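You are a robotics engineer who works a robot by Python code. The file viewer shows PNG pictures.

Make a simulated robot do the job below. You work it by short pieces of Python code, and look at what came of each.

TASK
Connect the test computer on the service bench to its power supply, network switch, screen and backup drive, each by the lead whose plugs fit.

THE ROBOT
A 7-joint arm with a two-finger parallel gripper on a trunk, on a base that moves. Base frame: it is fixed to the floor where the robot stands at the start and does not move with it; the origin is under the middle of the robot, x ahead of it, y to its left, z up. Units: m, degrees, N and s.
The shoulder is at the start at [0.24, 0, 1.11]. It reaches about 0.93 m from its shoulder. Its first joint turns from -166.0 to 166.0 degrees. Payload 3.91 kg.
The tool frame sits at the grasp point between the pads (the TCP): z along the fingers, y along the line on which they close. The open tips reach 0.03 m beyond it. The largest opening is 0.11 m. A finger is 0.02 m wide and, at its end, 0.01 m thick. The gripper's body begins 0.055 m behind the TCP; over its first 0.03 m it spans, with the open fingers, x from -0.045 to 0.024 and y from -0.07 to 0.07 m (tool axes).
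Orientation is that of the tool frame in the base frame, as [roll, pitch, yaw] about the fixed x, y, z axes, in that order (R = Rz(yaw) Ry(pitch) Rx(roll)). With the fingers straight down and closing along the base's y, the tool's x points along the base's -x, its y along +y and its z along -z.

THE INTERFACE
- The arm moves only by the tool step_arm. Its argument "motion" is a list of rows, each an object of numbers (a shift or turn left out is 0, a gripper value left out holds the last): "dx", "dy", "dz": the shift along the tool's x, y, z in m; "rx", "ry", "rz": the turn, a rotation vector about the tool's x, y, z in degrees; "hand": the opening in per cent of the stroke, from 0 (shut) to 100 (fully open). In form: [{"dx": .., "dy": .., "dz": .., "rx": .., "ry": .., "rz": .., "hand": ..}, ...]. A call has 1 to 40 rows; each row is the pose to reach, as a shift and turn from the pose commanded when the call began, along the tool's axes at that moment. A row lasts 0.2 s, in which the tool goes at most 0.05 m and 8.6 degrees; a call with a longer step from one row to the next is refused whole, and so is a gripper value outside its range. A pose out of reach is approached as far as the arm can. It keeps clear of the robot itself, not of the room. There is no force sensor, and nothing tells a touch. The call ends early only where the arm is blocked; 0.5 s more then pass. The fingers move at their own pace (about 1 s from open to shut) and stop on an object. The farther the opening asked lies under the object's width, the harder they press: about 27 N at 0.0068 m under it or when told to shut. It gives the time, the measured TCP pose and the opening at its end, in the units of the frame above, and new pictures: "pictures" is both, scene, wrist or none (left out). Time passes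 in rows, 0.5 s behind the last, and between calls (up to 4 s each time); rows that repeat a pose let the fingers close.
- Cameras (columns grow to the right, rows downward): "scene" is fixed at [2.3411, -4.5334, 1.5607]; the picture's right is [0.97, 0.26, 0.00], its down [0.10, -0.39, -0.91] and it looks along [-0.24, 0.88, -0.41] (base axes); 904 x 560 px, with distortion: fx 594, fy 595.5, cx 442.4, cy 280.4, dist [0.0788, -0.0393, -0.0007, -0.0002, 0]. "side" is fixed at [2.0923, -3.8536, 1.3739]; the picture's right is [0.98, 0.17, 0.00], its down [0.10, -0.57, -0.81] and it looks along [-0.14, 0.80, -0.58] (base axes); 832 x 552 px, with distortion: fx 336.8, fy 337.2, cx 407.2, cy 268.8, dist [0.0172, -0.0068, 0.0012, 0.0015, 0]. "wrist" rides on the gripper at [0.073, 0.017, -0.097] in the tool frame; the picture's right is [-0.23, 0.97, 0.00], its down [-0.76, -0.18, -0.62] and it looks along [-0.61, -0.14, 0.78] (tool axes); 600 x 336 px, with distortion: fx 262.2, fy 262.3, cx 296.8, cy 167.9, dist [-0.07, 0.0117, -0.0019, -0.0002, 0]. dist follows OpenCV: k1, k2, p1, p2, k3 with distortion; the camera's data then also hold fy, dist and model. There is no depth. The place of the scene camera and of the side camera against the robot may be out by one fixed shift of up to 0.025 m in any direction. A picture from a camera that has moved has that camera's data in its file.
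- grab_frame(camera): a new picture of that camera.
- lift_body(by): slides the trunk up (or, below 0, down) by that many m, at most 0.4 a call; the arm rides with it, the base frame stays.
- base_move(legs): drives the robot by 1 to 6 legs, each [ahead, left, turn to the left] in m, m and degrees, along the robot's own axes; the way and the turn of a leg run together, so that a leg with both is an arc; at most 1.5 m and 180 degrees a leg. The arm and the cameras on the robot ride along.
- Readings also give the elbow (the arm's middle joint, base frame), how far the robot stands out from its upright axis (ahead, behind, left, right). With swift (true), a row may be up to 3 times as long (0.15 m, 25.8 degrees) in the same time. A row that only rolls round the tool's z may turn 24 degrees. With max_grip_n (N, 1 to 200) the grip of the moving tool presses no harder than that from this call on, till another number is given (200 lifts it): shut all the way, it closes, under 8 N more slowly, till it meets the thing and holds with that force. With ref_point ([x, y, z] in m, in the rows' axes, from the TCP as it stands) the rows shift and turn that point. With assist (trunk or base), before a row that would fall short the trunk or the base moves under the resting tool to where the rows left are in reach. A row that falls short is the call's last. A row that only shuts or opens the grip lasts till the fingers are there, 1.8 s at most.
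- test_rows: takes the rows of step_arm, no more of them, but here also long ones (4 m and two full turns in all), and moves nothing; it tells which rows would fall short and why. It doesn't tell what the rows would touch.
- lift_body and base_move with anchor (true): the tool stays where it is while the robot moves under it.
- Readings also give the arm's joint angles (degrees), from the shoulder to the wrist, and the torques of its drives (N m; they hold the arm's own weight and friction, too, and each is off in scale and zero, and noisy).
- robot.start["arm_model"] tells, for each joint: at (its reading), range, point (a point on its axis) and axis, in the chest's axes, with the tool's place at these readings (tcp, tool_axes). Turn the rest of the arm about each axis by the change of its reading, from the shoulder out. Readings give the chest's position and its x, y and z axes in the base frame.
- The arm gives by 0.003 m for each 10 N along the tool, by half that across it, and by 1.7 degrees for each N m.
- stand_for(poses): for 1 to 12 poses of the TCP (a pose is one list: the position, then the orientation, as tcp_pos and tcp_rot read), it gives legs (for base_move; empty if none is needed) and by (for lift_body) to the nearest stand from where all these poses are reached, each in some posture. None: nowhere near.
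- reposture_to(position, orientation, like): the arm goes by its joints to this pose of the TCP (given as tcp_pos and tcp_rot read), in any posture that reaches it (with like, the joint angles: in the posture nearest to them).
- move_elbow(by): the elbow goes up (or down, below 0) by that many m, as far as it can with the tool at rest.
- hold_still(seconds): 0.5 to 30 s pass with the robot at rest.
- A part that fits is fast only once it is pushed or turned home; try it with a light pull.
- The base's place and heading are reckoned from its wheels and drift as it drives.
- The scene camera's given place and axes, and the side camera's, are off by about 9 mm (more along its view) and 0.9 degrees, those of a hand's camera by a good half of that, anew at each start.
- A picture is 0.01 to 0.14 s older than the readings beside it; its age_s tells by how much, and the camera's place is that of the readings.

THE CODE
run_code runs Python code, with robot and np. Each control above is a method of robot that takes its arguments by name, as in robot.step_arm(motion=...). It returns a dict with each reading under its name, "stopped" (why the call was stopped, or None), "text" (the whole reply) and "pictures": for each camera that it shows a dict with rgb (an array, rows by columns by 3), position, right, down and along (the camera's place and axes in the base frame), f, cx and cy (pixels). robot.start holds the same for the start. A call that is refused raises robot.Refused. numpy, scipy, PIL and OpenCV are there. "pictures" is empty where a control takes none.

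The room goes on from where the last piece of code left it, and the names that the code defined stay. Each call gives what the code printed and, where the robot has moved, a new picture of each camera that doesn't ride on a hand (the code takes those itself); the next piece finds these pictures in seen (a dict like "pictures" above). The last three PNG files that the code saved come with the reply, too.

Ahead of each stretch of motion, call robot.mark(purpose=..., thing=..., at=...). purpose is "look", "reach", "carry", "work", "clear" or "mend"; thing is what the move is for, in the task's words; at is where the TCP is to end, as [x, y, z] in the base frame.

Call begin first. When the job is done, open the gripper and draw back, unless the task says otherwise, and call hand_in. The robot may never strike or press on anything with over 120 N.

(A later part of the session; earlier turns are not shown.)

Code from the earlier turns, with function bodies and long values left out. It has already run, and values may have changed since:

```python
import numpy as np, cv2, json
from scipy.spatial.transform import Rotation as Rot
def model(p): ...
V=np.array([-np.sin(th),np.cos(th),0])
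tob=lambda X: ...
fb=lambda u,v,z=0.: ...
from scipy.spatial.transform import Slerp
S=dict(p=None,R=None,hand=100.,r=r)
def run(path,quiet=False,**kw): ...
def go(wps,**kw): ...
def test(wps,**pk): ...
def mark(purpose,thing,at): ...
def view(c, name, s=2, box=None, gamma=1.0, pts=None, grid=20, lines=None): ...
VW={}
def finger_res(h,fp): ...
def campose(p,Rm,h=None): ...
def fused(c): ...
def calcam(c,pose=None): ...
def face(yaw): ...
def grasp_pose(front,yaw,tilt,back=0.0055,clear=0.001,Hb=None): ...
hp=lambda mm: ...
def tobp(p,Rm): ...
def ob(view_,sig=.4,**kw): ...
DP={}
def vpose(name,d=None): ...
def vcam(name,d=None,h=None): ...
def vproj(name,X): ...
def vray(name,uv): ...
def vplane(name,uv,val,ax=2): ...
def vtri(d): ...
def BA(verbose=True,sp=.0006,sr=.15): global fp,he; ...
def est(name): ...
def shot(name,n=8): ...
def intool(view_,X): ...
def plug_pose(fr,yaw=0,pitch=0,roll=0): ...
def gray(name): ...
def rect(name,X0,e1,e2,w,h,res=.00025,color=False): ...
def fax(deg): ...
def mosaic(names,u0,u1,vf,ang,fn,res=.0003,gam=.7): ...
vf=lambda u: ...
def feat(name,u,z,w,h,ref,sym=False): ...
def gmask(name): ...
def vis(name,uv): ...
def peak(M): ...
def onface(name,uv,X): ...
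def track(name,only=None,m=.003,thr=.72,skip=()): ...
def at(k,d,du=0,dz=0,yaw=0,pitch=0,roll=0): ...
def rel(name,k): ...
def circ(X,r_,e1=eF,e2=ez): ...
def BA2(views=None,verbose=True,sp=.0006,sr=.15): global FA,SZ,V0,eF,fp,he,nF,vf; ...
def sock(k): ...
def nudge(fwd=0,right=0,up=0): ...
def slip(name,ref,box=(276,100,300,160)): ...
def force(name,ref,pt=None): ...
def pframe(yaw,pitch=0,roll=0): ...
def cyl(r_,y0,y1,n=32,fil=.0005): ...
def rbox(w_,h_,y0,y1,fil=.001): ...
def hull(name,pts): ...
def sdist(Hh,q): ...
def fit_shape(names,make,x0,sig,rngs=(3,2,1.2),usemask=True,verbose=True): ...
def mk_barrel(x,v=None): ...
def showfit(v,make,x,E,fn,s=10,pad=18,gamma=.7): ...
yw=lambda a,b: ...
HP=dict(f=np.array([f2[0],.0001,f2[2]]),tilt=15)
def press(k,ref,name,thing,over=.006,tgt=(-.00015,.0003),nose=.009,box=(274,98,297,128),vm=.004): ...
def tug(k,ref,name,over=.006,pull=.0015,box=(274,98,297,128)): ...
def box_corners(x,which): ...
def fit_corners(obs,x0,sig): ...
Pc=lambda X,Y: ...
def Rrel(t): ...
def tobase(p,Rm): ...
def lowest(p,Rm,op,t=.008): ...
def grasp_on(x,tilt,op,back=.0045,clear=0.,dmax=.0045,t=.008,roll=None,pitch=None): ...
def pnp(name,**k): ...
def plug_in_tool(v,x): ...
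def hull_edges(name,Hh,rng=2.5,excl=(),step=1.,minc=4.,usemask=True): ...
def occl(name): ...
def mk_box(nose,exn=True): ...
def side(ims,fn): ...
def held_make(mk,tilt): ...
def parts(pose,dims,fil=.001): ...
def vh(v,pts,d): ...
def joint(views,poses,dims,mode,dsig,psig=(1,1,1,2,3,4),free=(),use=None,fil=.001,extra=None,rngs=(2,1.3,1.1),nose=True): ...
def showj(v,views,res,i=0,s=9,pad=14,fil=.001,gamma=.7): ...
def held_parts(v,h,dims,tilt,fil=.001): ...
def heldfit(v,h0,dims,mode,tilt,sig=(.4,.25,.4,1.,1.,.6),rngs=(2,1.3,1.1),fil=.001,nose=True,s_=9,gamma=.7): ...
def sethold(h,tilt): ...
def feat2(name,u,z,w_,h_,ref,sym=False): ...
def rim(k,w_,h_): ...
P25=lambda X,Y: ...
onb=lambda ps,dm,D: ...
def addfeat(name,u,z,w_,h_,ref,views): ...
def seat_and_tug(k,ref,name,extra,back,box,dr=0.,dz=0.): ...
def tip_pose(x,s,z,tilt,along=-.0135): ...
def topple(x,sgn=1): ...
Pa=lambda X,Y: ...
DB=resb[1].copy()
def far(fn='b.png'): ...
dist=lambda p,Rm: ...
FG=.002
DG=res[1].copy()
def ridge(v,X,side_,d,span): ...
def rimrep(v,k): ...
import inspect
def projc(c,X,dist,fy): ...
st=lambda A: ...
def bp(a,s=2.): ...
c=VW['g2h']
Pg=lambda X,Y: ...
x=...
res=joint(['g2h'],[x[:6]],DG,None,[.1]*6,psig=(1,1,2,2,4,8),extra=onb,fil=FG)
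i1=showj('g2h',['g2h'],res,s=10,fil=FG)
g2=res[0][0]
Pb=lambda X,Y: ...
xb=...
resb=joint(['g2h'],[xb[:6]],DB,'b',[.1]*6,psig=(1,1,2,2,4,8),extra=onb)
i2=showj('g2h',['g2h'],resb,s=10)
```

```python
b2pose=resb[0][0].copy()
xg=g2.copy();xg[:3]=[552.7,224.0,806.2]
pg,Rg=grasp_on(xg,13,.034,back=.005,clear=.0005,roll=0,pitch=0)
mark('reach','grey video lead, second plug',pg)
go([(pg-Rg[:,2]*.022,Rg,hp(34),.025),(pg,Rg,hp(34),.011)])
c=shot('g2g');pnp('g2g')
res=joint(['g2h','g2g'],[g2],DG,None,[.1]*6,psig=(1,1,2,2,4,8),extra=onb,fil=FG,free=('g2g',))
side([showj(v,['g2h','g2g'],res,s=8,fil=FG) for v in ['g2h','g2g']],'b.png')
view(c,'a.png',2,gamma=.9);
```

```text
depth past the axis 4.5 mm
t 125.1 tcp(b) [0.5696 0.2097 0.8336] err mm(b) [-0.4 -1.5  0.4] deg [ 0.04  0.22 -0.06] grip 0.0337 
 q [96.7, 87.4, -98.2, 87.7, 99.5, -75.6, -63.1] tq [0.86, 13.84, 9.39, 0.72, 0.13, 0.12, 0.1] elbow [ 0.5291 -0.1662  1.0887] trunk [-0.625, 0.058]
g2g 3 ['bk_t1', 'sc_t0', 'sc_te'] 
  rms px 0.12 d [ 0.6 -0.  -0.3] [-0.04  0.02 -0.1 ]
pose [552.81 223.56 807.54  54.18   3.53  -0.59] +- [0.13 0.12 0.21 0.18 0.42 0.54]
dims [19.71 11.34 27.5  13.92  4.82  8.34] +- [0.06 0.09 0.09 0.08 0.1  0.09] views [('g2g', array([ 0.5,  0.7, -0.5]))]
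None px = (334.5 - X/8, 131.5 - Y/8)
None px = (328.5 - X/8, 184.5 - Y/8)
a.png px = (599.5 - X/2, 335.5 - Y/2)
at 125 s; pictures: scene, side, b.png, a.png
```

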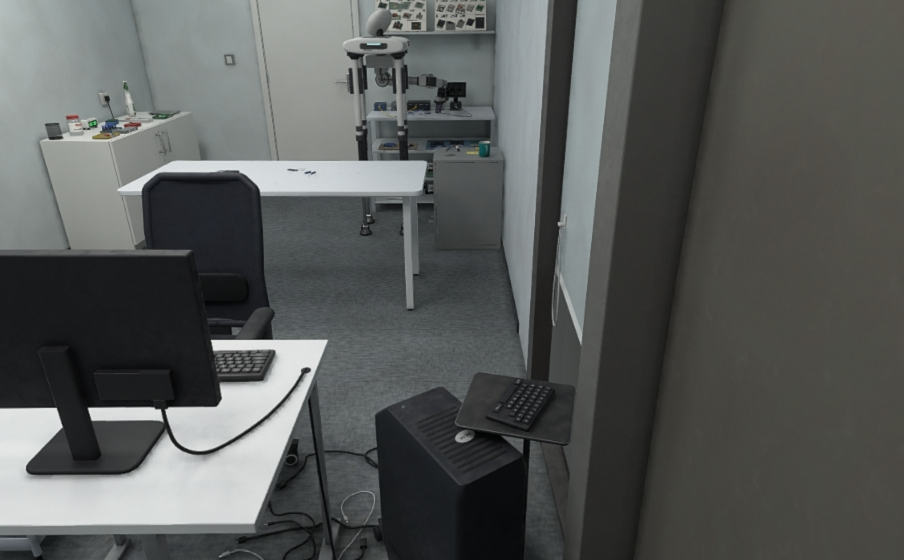

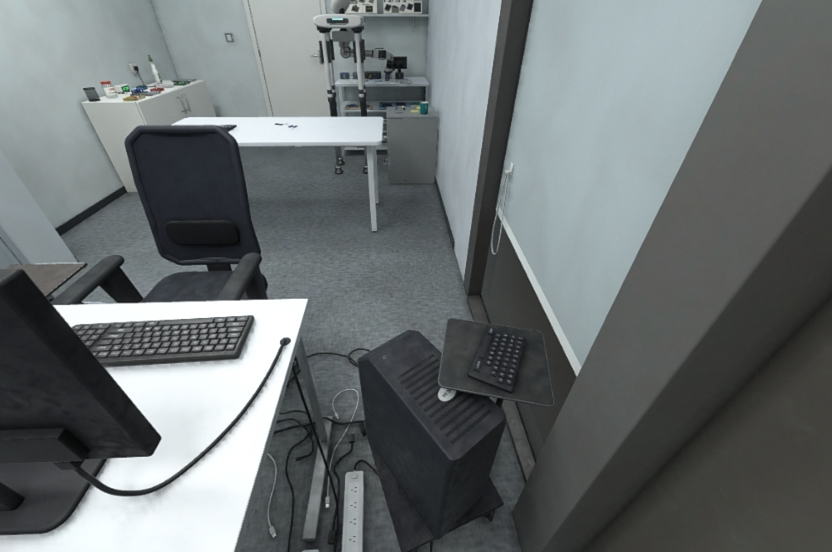

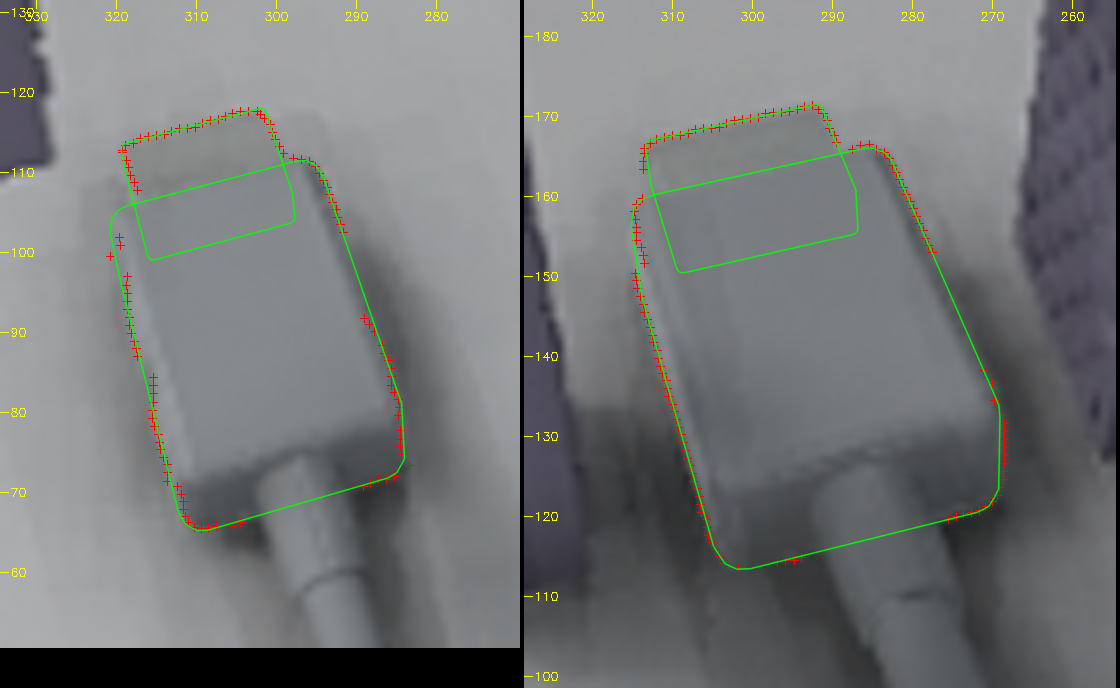

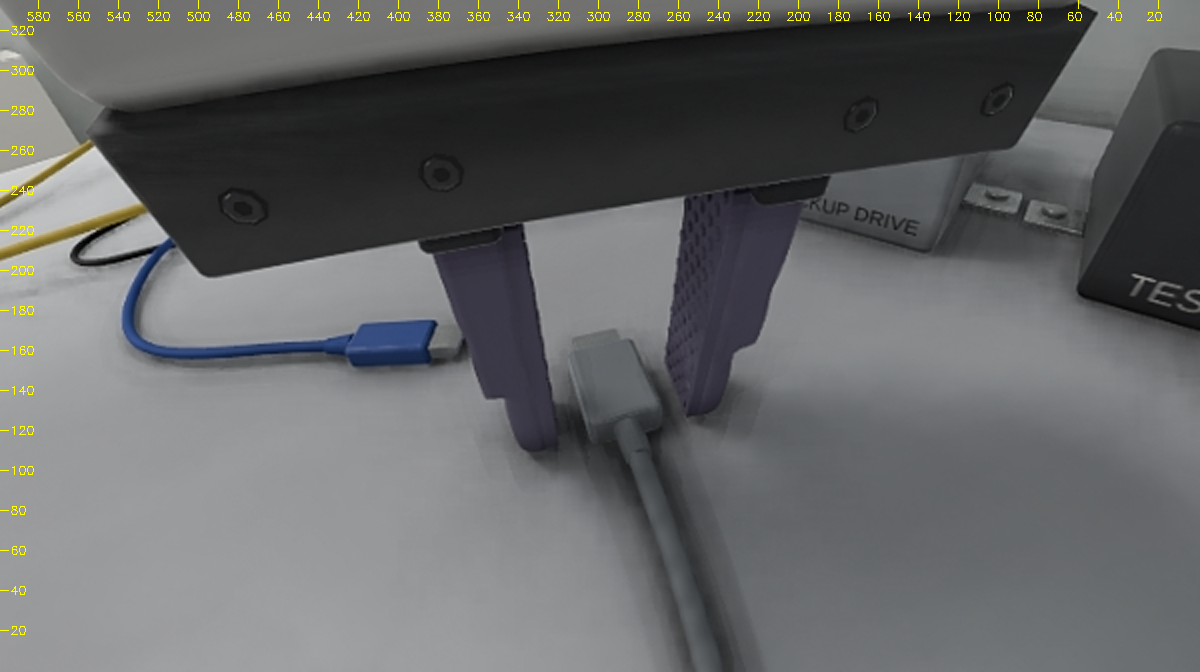

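```python
ps,dm,D,EE=res
DP['g2g']=D[1].copy()
f,Rtp=plug_in_tool('g2g',ps[0]);ang=Rot.from_matrix(Rrel(13)@Rtp).as_euler('xyz',degrees=True);print(f*1e3,ang)
r=run([(S['p'],S['R'],0.)])
c=shot('g2c');c['held']=True
h0=np.r_[f[0]*1e3,0,f[2]*1e3,ang[0],0,0]
h,im=heldfit('g2c',h0,DG,None,13,sig=(.6,.25,.6,1.5,1.,.6),fil=FG)
h1,im1=heldfit('g1c',HP['h'],DG,None,13,sig=(.6,.25,.6,1.5,1.,.6),fil=FG)
side([im,im1],'a.png')
```

```text
[-15.5836   0.1462  29.2757] [ 3.3938 -0.6357  0.9491]
t 125.9 tcp(b) [0.5696 0.2097 0.8335] err mm(b) [-0.4 -1.5  0.3] deg [ 0.04  0.22 -0.06] grip 0.0188 
 q [96.7, 87.3, -98.2, 87.7, 99.5, -75.6, -63.1] tq [0.34, 14.21, 9.25, 0.87, 0.25, -0.06, 0.06] elbow [ 0.5291 -0.1662  1.0887] trunk [-0.625, 0.058]
held [-15.57   0.05  29.04   3.7   -0.76   0.18] n 52 22
None px = (336.5 - X/9, 193.5 - Y/9)
held [-13.36   0.05  33.92  -1.07  -0.43   0.09] n 55 22
None px = (335.5 - X/9, 184.5 - Y/9)
at 126 s; pictures: scene, side, a.png
```

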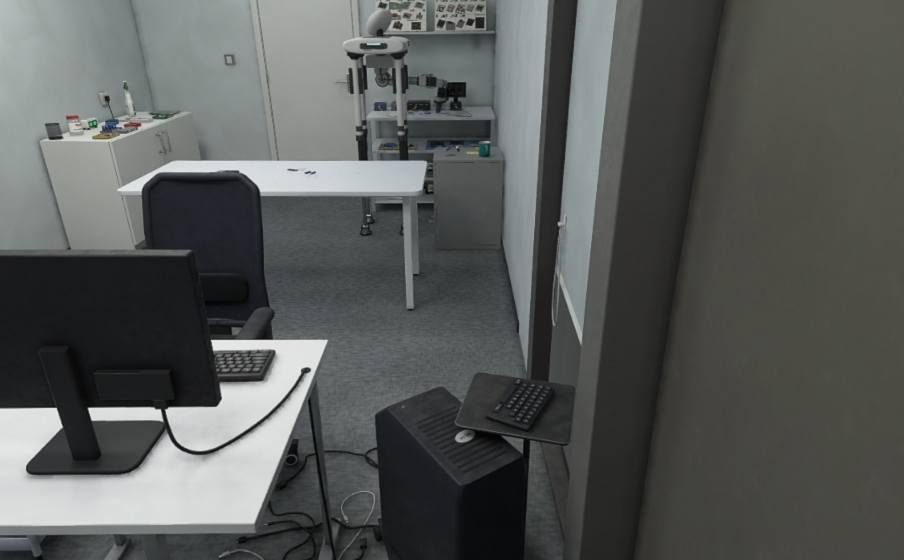

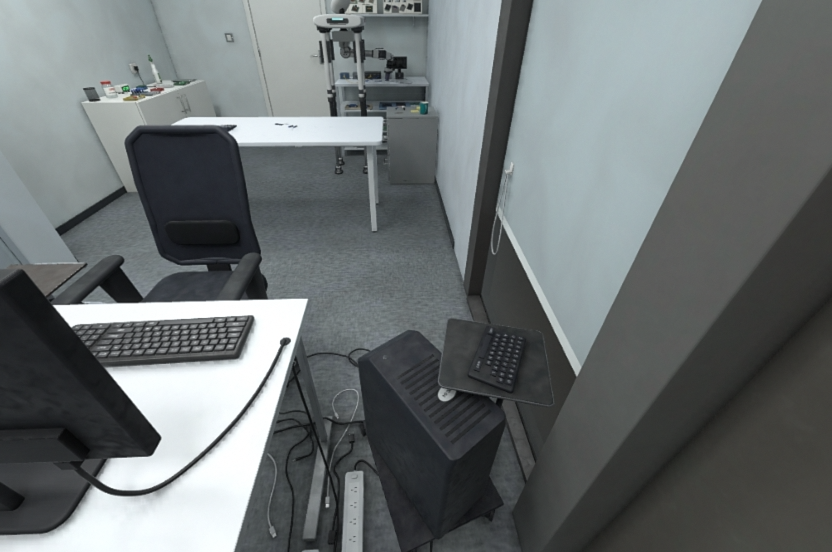

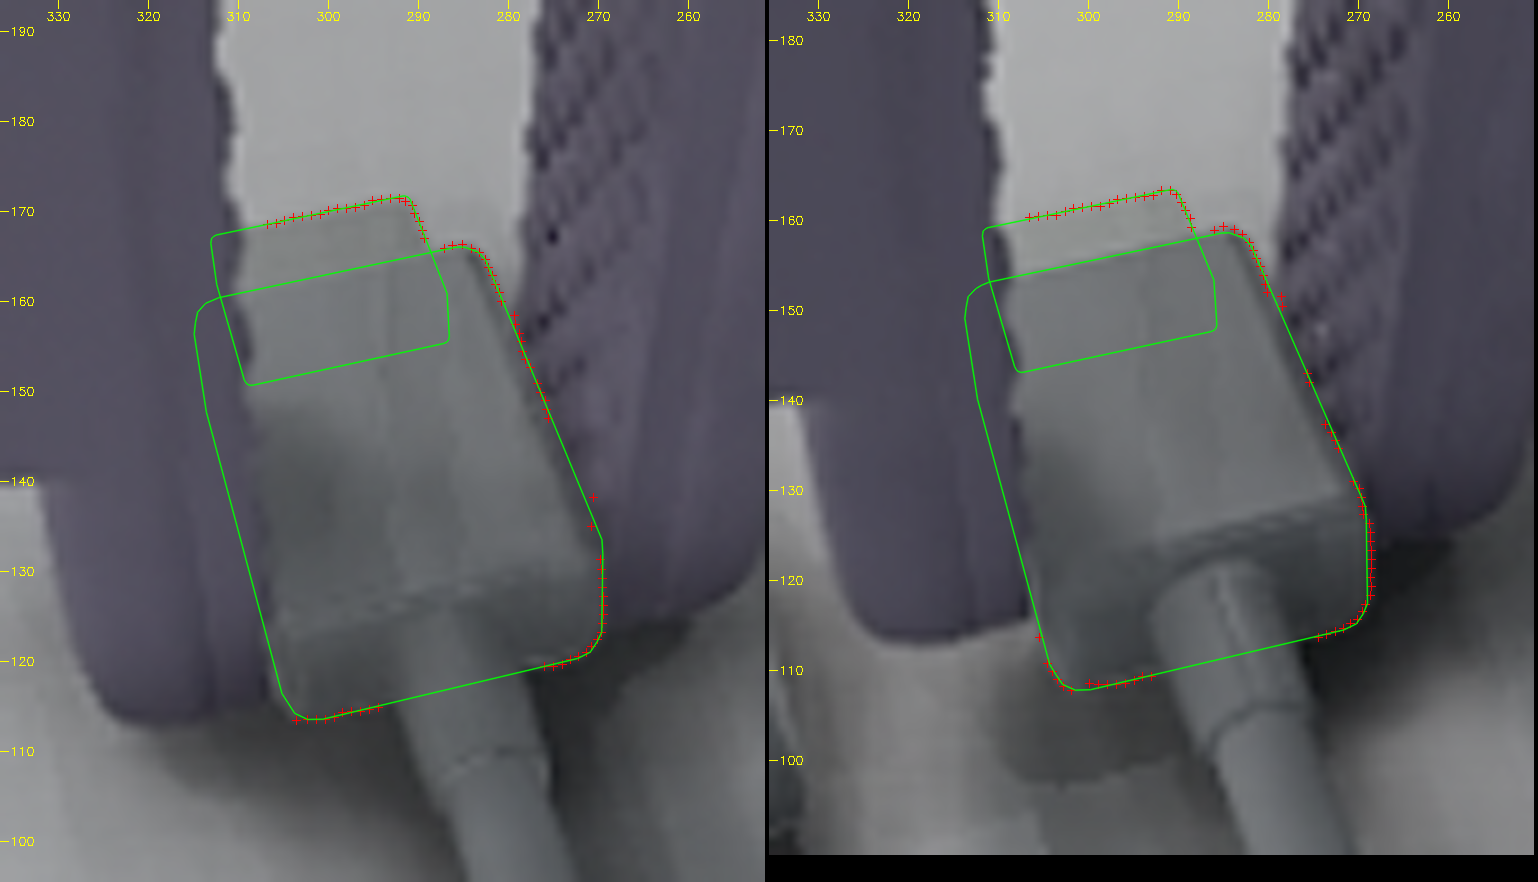

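```python
sethold(h,13);print(HP)
for uv,z in [((322,220),.834),((345,207),.826),((392,189),.812),((420,185),.806),((462,189),.806),((490,180),.803),((510,150),.802),((512,125),.802),((495,111),.802),((450,110),.802),((425,112),.803)]:
    print(uv,(vplane('g2h',uv,z)*1e3).round(0))
p0,R0=S['p'],S['R']
pa,Ra=at('vid',.045,dz=.03);pb,Rb=at('vid',.030,dz=.005);pc,Rc_=at('vid',.0155,du=-.0002,dz=.0004)
sl=Slerp([0,1],Rot.from_matrix([R0,Ra]))
w=[(p0+np.array([0,0,.035]),R0,None,.02),(fb(.535,.215,.925),sl(.3).as_matrix()),(fb(.445,.235,.93),sl(.85).as_matrix()),(pa,Ra),(pb,Rb,None,.014),(pc,Rc_,None,.008)]
print([tob(x[0]).round(3) for x in w])
test(w,vmax=.03)
```

```text
{'f': array([-0.0156,  0.0001,  0.029 ]), 'tilt': np.float64(9.296239332460189), 'h': array([-15.5677,   0.0541,  29.039 ,   3.7038,  -0.7593,   0.1844]), 't0': 13}
(322, 220) [458. 314. 834.]
(345, 207) [446. 290. 826.]
(392, 189) [409. 251. 812.]
(420, 185) [379. 232. 806.]
(462, 189) [324. 207. 806.]
(490, 180) [306. 179. 803.]
(510, 150) [345. 144. 802.]
(512, 125) [384. 131. 802.]
(495, 111) [417. 135. 802.]
(450, 110) [451. 160. 802.]
(425, 112) [468. 174. 803.]
[array([0.57 , 0.211, 0.868]), array([0.535, 0.215, 0.925]), array([0.445, 0.235, 0.93 ]), array([0.416, 0.282, 0.892]), array([0.416, 0.297, 0.867]), array([0.415, 0.311, 0.862])]
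17 rows
every row is in reach
at 126 s; pictures: scene, side
```

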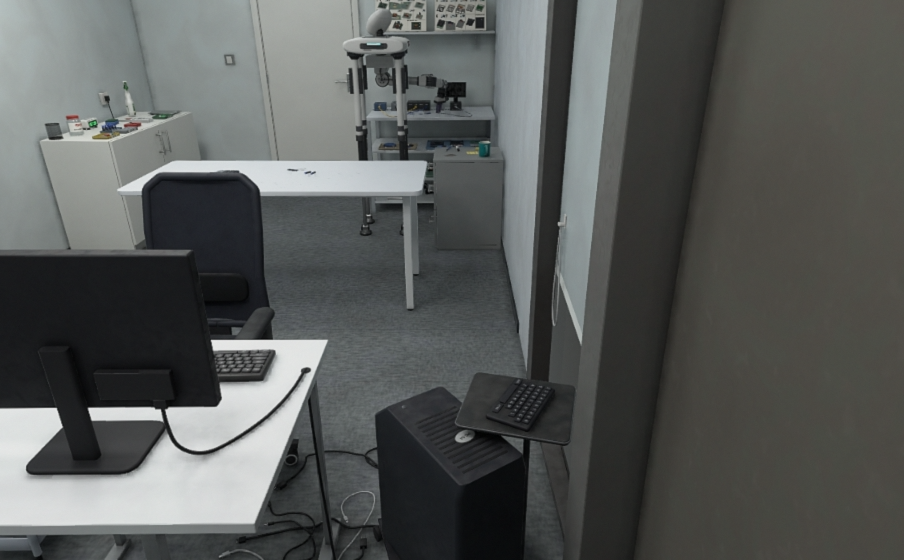

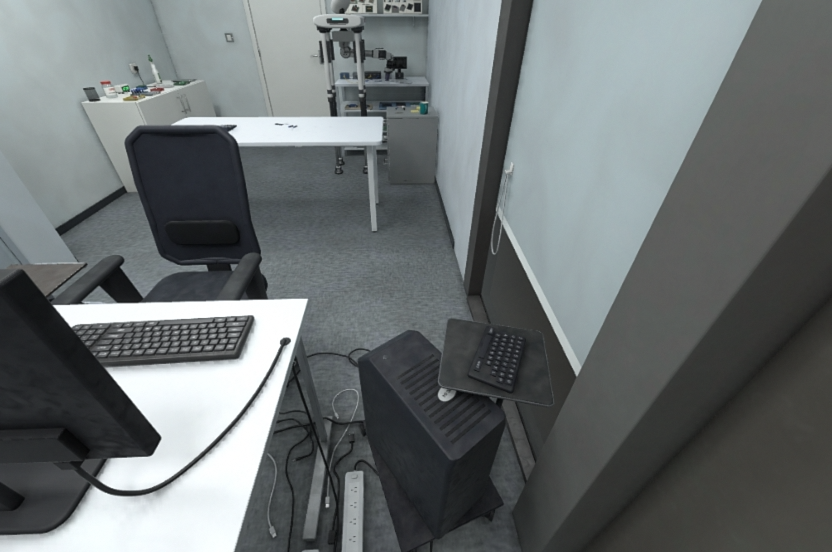

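```python
w=[(p0+np.array([0,0,.035]),R0,None,.02),(fb(.535,.21,.925),sl(.3).as_matrix()),(fb(.425,.225,.93),sl(.97).as_matrix()),(pa,Ra,None,.025),(pb,Rb,None,.014),(pc,Rc_,None,.008)]
mark('carry','grey video lead, second plug, to the test computer',pc)
go(w,vmax=.03)
c=shot('g2b');c['held']=True;pnp('g2b')
h2,im=heldfit('g2b',h,DG,None,13,sig=(.4,.25,.4,1.,1.,.6),fil=FG,nose=False)
slip('g2b','g2c',(268,104,304,138));e=rel('g2b','vid')
i2=view(c,None,9,(255,110,335,205),gamma=.6,lines=[vproj('g2b',rim('vid',.016,.0068))])
side([im,i2],'b.png');view(c,'a.png',2,gamma=.8);
```

```text
t 130.0 tcp(b) [0.416  0.3102 0.8625] err mm(b) [ 0.8 -0.8  0.5] deg [ 0.2   0.   -0.06] grip 0.0188 
 q [80.2, 96.3, -101.9, 101.6, 90.2, -68.3, 21.9] tq [-0.22, 12.45, 9.1, 0.06, -0.02, 0.22, 0.07] elbow [ 0.5103 -0.0594  1.1434] trunk [-0.625, 0.058]
g2b 10 ['pc_labdc1', 'pc_lablan', 'pc_labvid1', 'bk_S', 'bk_lab', 'bk_t0', 'bk_t1', 'pc_labdc0', 'sc_t0', 'sc_te'] 
  rms px 0.04 d [ 0.2 -0.6  0.4] [ 0.03 -0.05 -0.03]
held [-15.66   0.05  28.74   4.82  -1.34  -0.26] n 54 0
None px = (336.5 - X/9, 193.5 - Y/9)
plug shift in picture px [-0.97 -2.9   0.33]
plug vs vid right 0.44 short 16.63 up 0.50 +- [0.09 0.13 0.11] | cmd -0.20 15.50 0.40 | pitch,roll,yaw [ 0.16 -0.08 -0.09]
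None px = (334.5 - X/9, 204.5 - Y/9)
a.png px = (599.5 - X/2, 335.5 - Y/2)
at 130 s; pictures: scene, side, b.png, a.png
```

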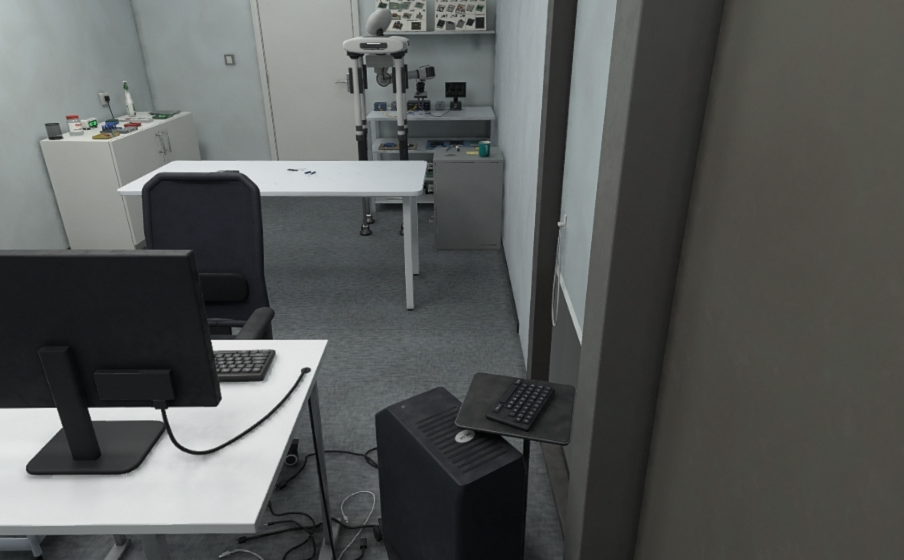

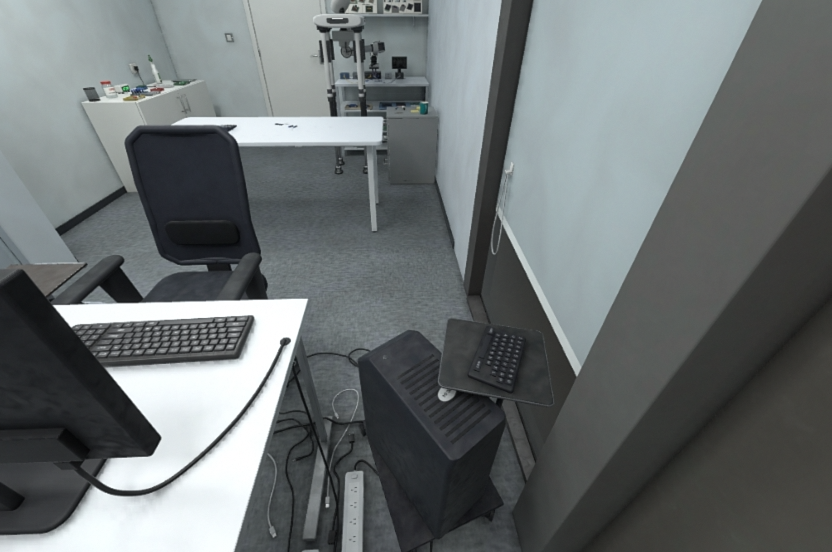

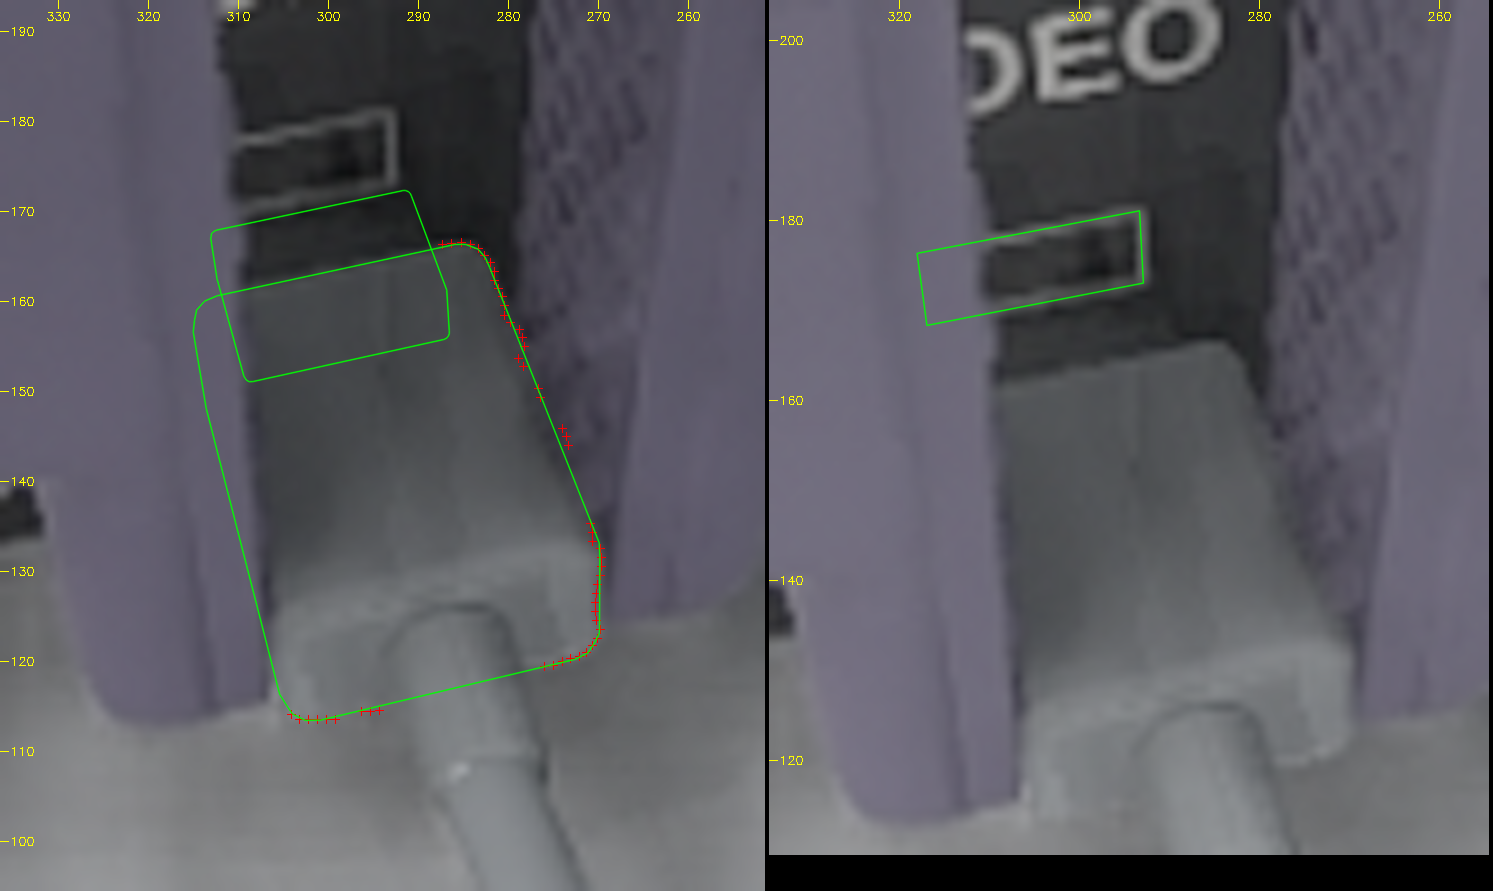

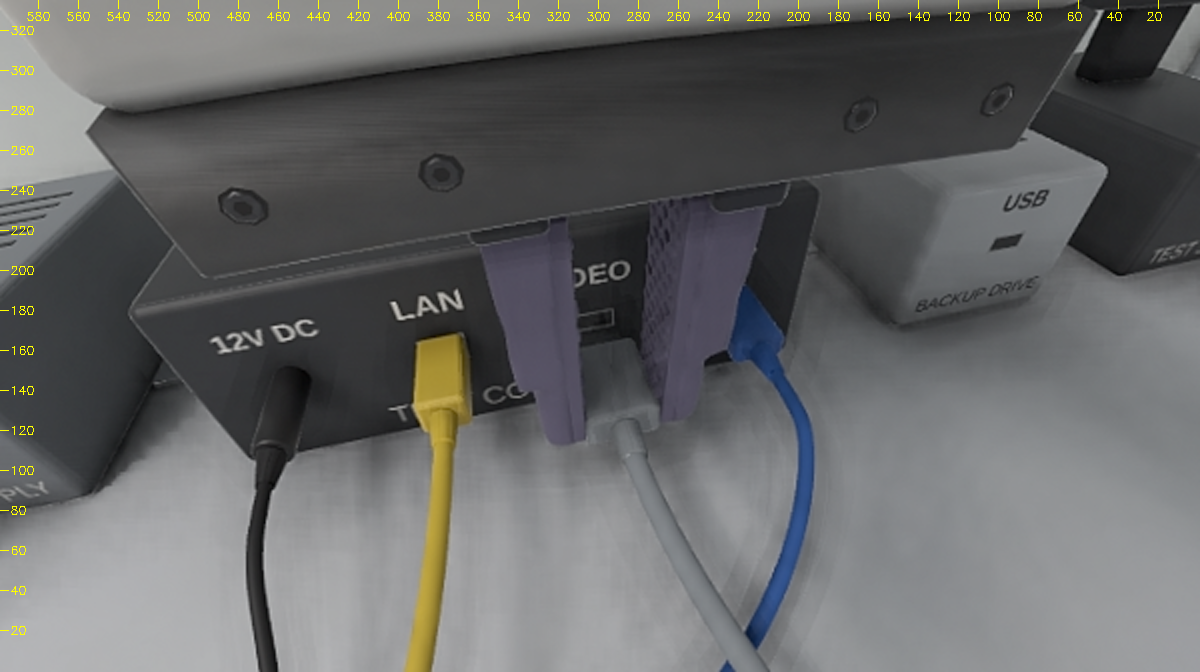

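```python
BOXG2=(268,104,304,138)
e=press('vid','g2b','g2i','grey video lead into the test computer',over=.0062,tgt=(0.0,.0003),nose=.0088,box=BOXG2,vm=.0035)
VW['g2i']['held']=True
side([view(VW[n],None,9,(262,110,322,205),gamma=.6) for n in ['g2b','g2i']],'b.png')
```

```text
plug vs vid right 0.44 short 16.63 up 0.50 +- [0.09 0.13 0.11] | cmd -0.20 15.50 0.40 | pitch,roll,yaw [ 0.16 -0.08 -0.09]
plug vs vid right -0.14 short 0.98 up 0.64 +- [0.13 0.17 0.14] | cmd -0.64 -7.33 0.20 | pitch,roll,yaw [-0.75 -0.1  -0.18]
plug shift in picture px [-0.    0.06  0.95]
push N: right -2.2 fwd 24.2 up -4.1 resid [ 0.48  1.39 -0.67 -0.51  0.16  0.09  0.01]
None px = (321.5 - X/9, 204.5 - Y/9)
None px = (321.5 - X/9, 204.5 - Y/9)
at 132 s; pictures: scene, side, b.png
```

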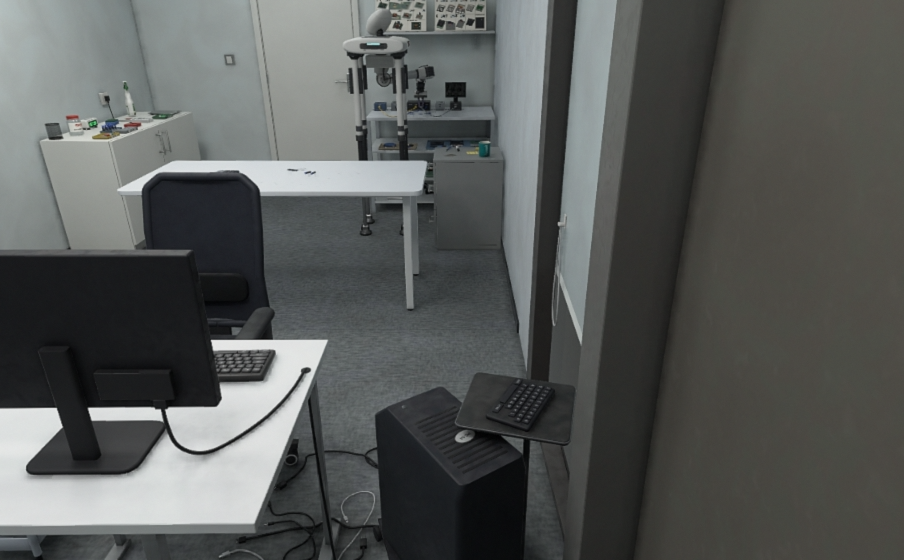

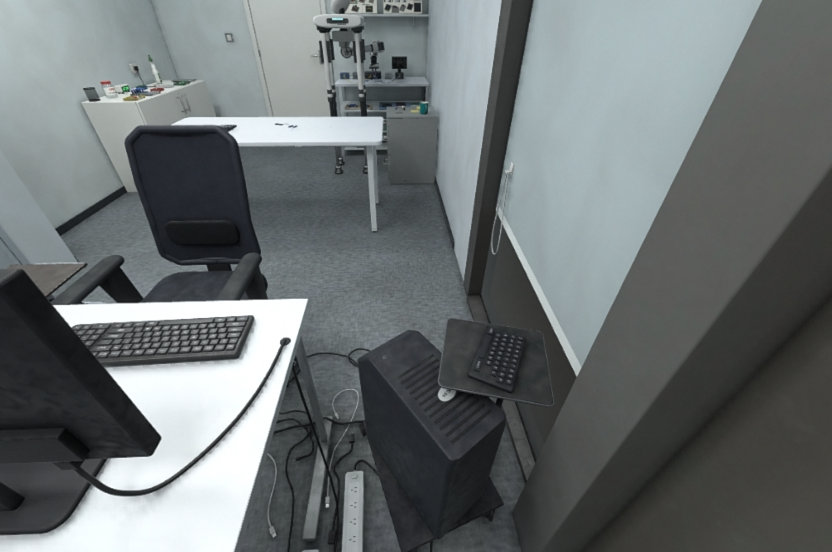

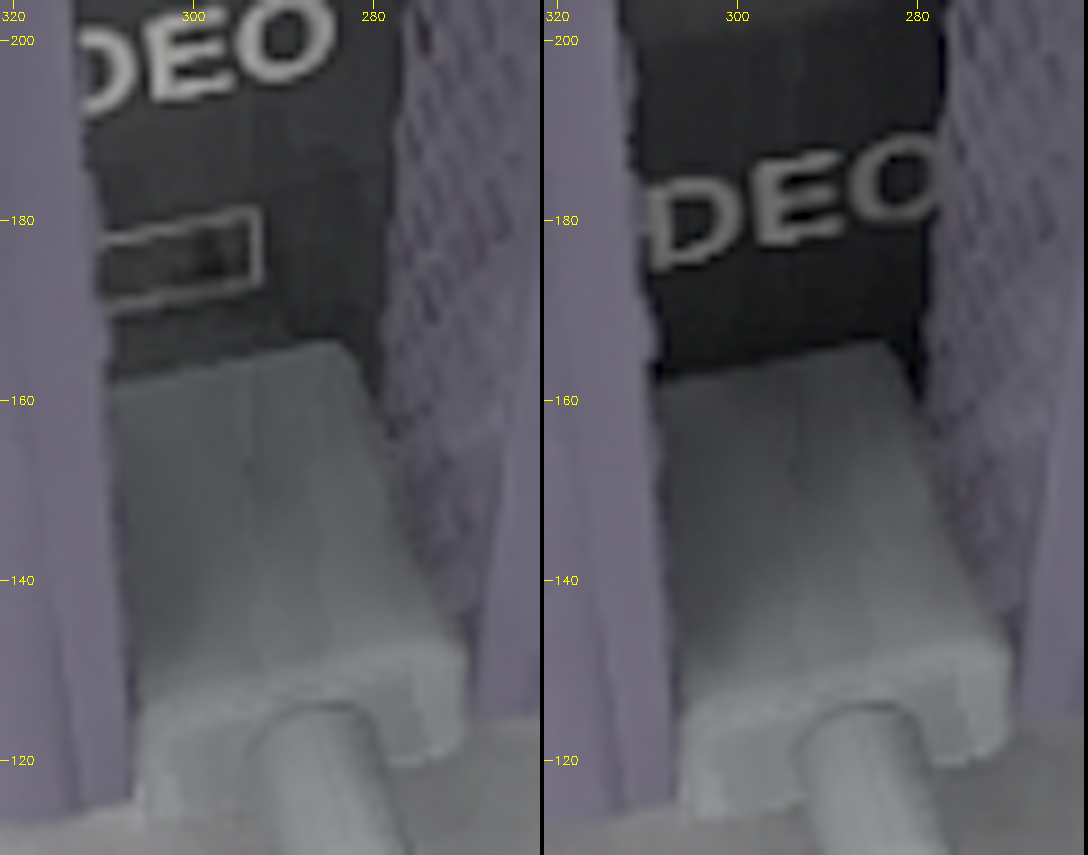

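```python
mark('work','grey video lead in the test computer: seat and light pull',at('vid',0)[0])
e=seat_and_tug('vid','g2b','g2m',.0022,.0098,BOXG2,dr=0.0001,dz=0.0001)
VW['g2m']['held']=True
side([view(VW[n],None,9,(262,110,322,205),gamma=.6) for n in ['g2i','g2m']],'b.png')
far('c.png')
view(VW['g2m'],'a.png',2,gamma=.8);
```

```text
plug vs vid right -0.16 short 1.14 up 0.58 +- [0.13 0.16 0.13] | cmd -0.54 2.47 0.30 | pitch,roll,yaw [ 0.29 -0.1  -0.08]
plug shift in picture px [-0.02  0.05  0.95]
push N: right 0.4 fwd -5.9 up 1.3 resid [ 0.09 -0.54  0.22  0.11 -0.03 -0.01  0.01]
None px = (321.5 - X/9, 204.5 - Y/9)
None px = (321.5 - X/9, 204.5 - Y/9)
a.png px = (599.5 - X/2, 335.5 - Y/2)
at 134 s; pictures: scene, side, b.png, c.png, a.png
```

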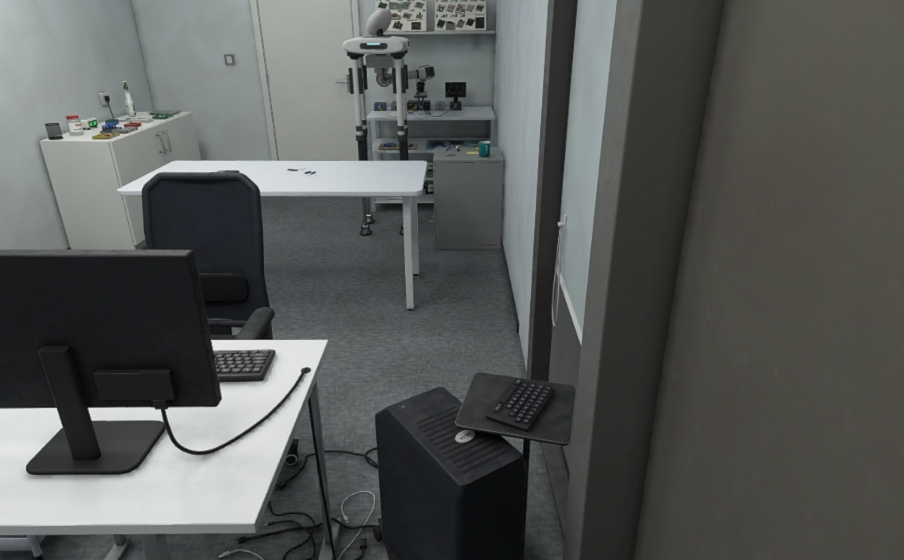

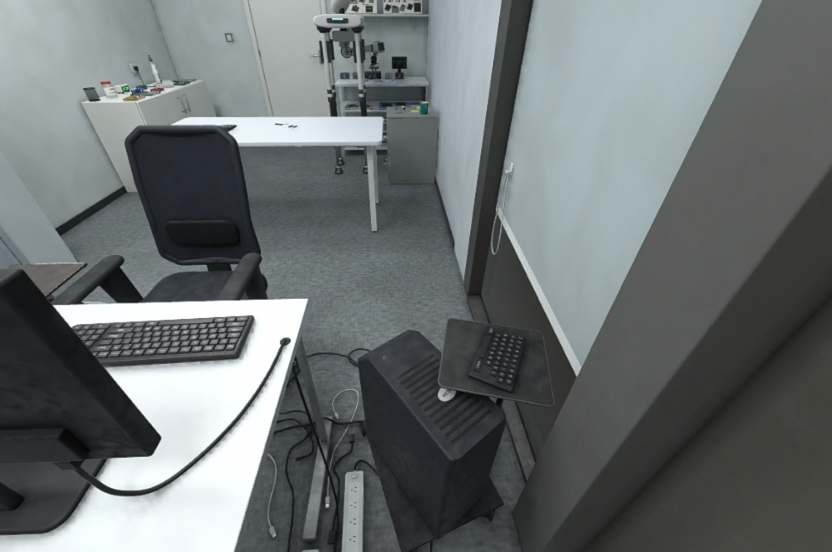

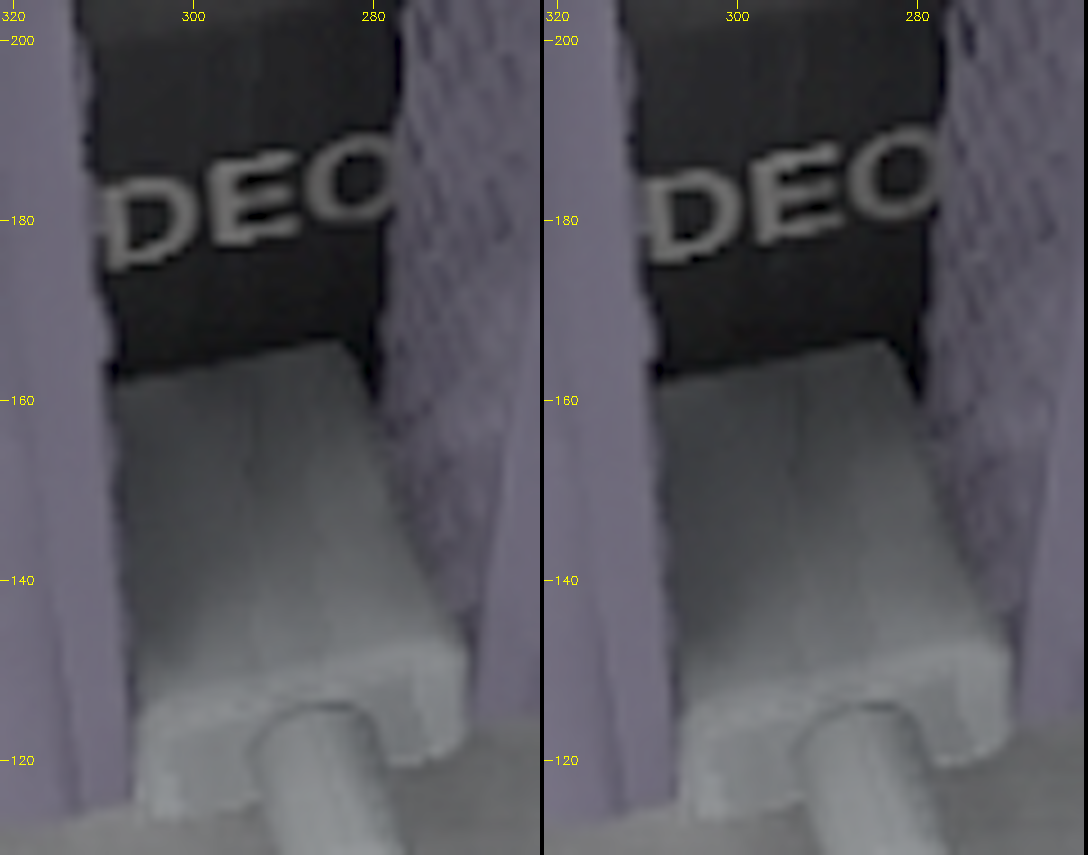

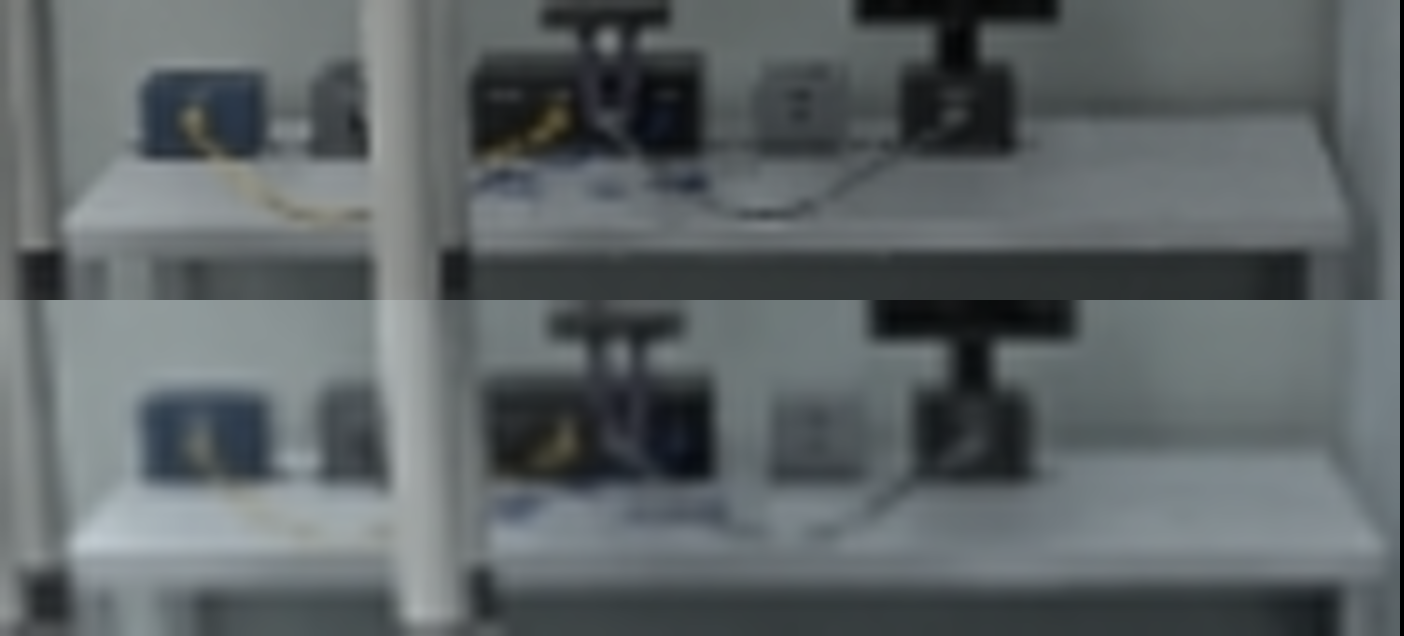

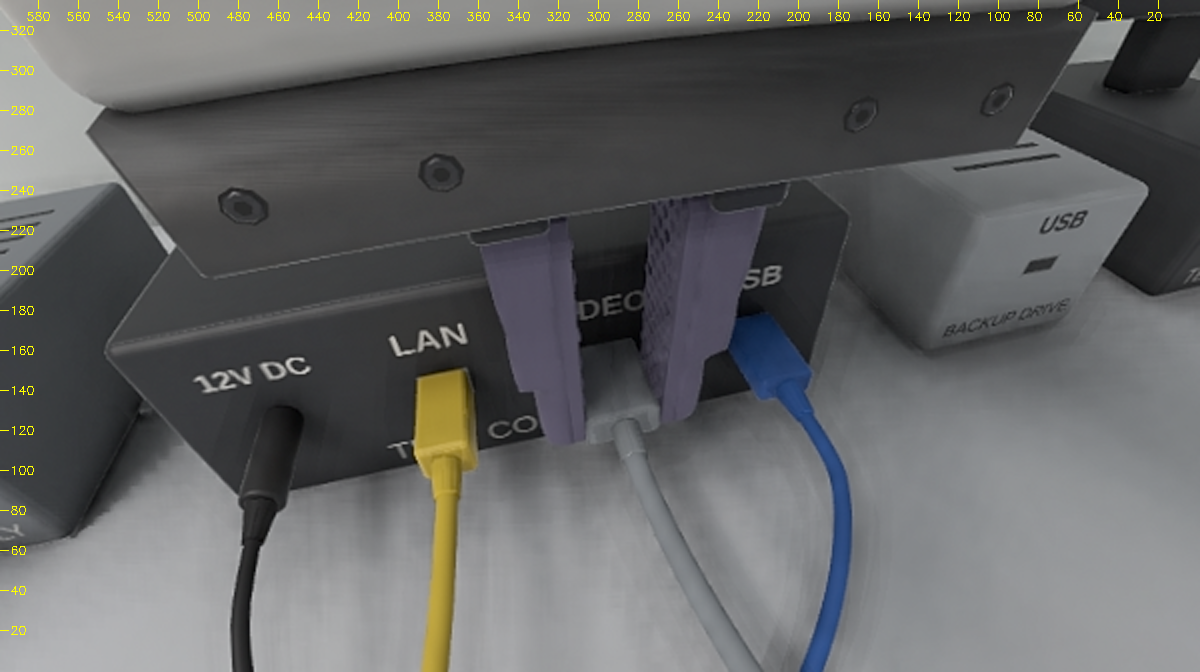

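```python
p1=S['p']-S['R'][:,2]*.05-V*.008
pg,Rg=grasp_on(b2pose,13,.03,back=.005,clear=.0005,roll=0,pitch=0);ph=pg-Rg[:,2]*.055
test([(p1,S['R'],hp(29)),(ph,Rg,hp(34))])
mark('clear','grey video lead at the test computer',p1)
run([(S['p'],S['R'],hp(29))],quiet=True)
go([(p1,S['R'])],vmax=.025,quiet=True)
c=shot('g2r');pnp('g2r');view(c,'b.png',2,gamma=.8)
mark('reach','blue USB lead, second plug',pg)
go([(ph,Rg,hp(34))],vmax=.04)
c=shot('b2h');pnp('b2h')
view(c,'a.png',2,gamma=.9);
```

```text
depth past the axis 3.9 mm
11 rows
every row is in reach
g2r 12 ['ps_t1', 'ps_t2', 'pc_labdc1', 'pc_labvid1', 'bk_S', 'bk_lab', 'bk_t0', 'bk_t1', 'pc_labdc0', 'sc_t0', 'sc_t1', 'sc_te'] 
  rms px 0.07 d [-0.2  0.3  0.3] [ 0.06 -0.07 -0.03]
b.png px = (599.5 - X/2, 335.5 - Y/2)
t 138.0 tcp(b) [0.474  0.1751 0.8872] err mm(b) [-0.  -2.1  1.4] deg [-0.   -0.    0.07] grip 0.033 
 q [100.8, 104.4, -102.3, 121.3, 83.2, -68.2, 74.2] tq [0.21, 11.12, 9.12, -0.17, -0.07, -0.17, -0.01] elbow [ 0.5173 -0.1865  1.193 ] trunk [-0.625, 0.058]
b2h 5 ['pc_labvid0', 'pc_labvid1', 'pc_labusb', 'pc_t1', 'pc_t2'] 
  rms px 0.10 d [-0.2 -0.1  0.3] [0.07 0.03 0.06]
a.png px = (599.5 - X/2, 335.5 - Y/2)
at 138 s; pictures: scene, side, b.png, a.png
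```

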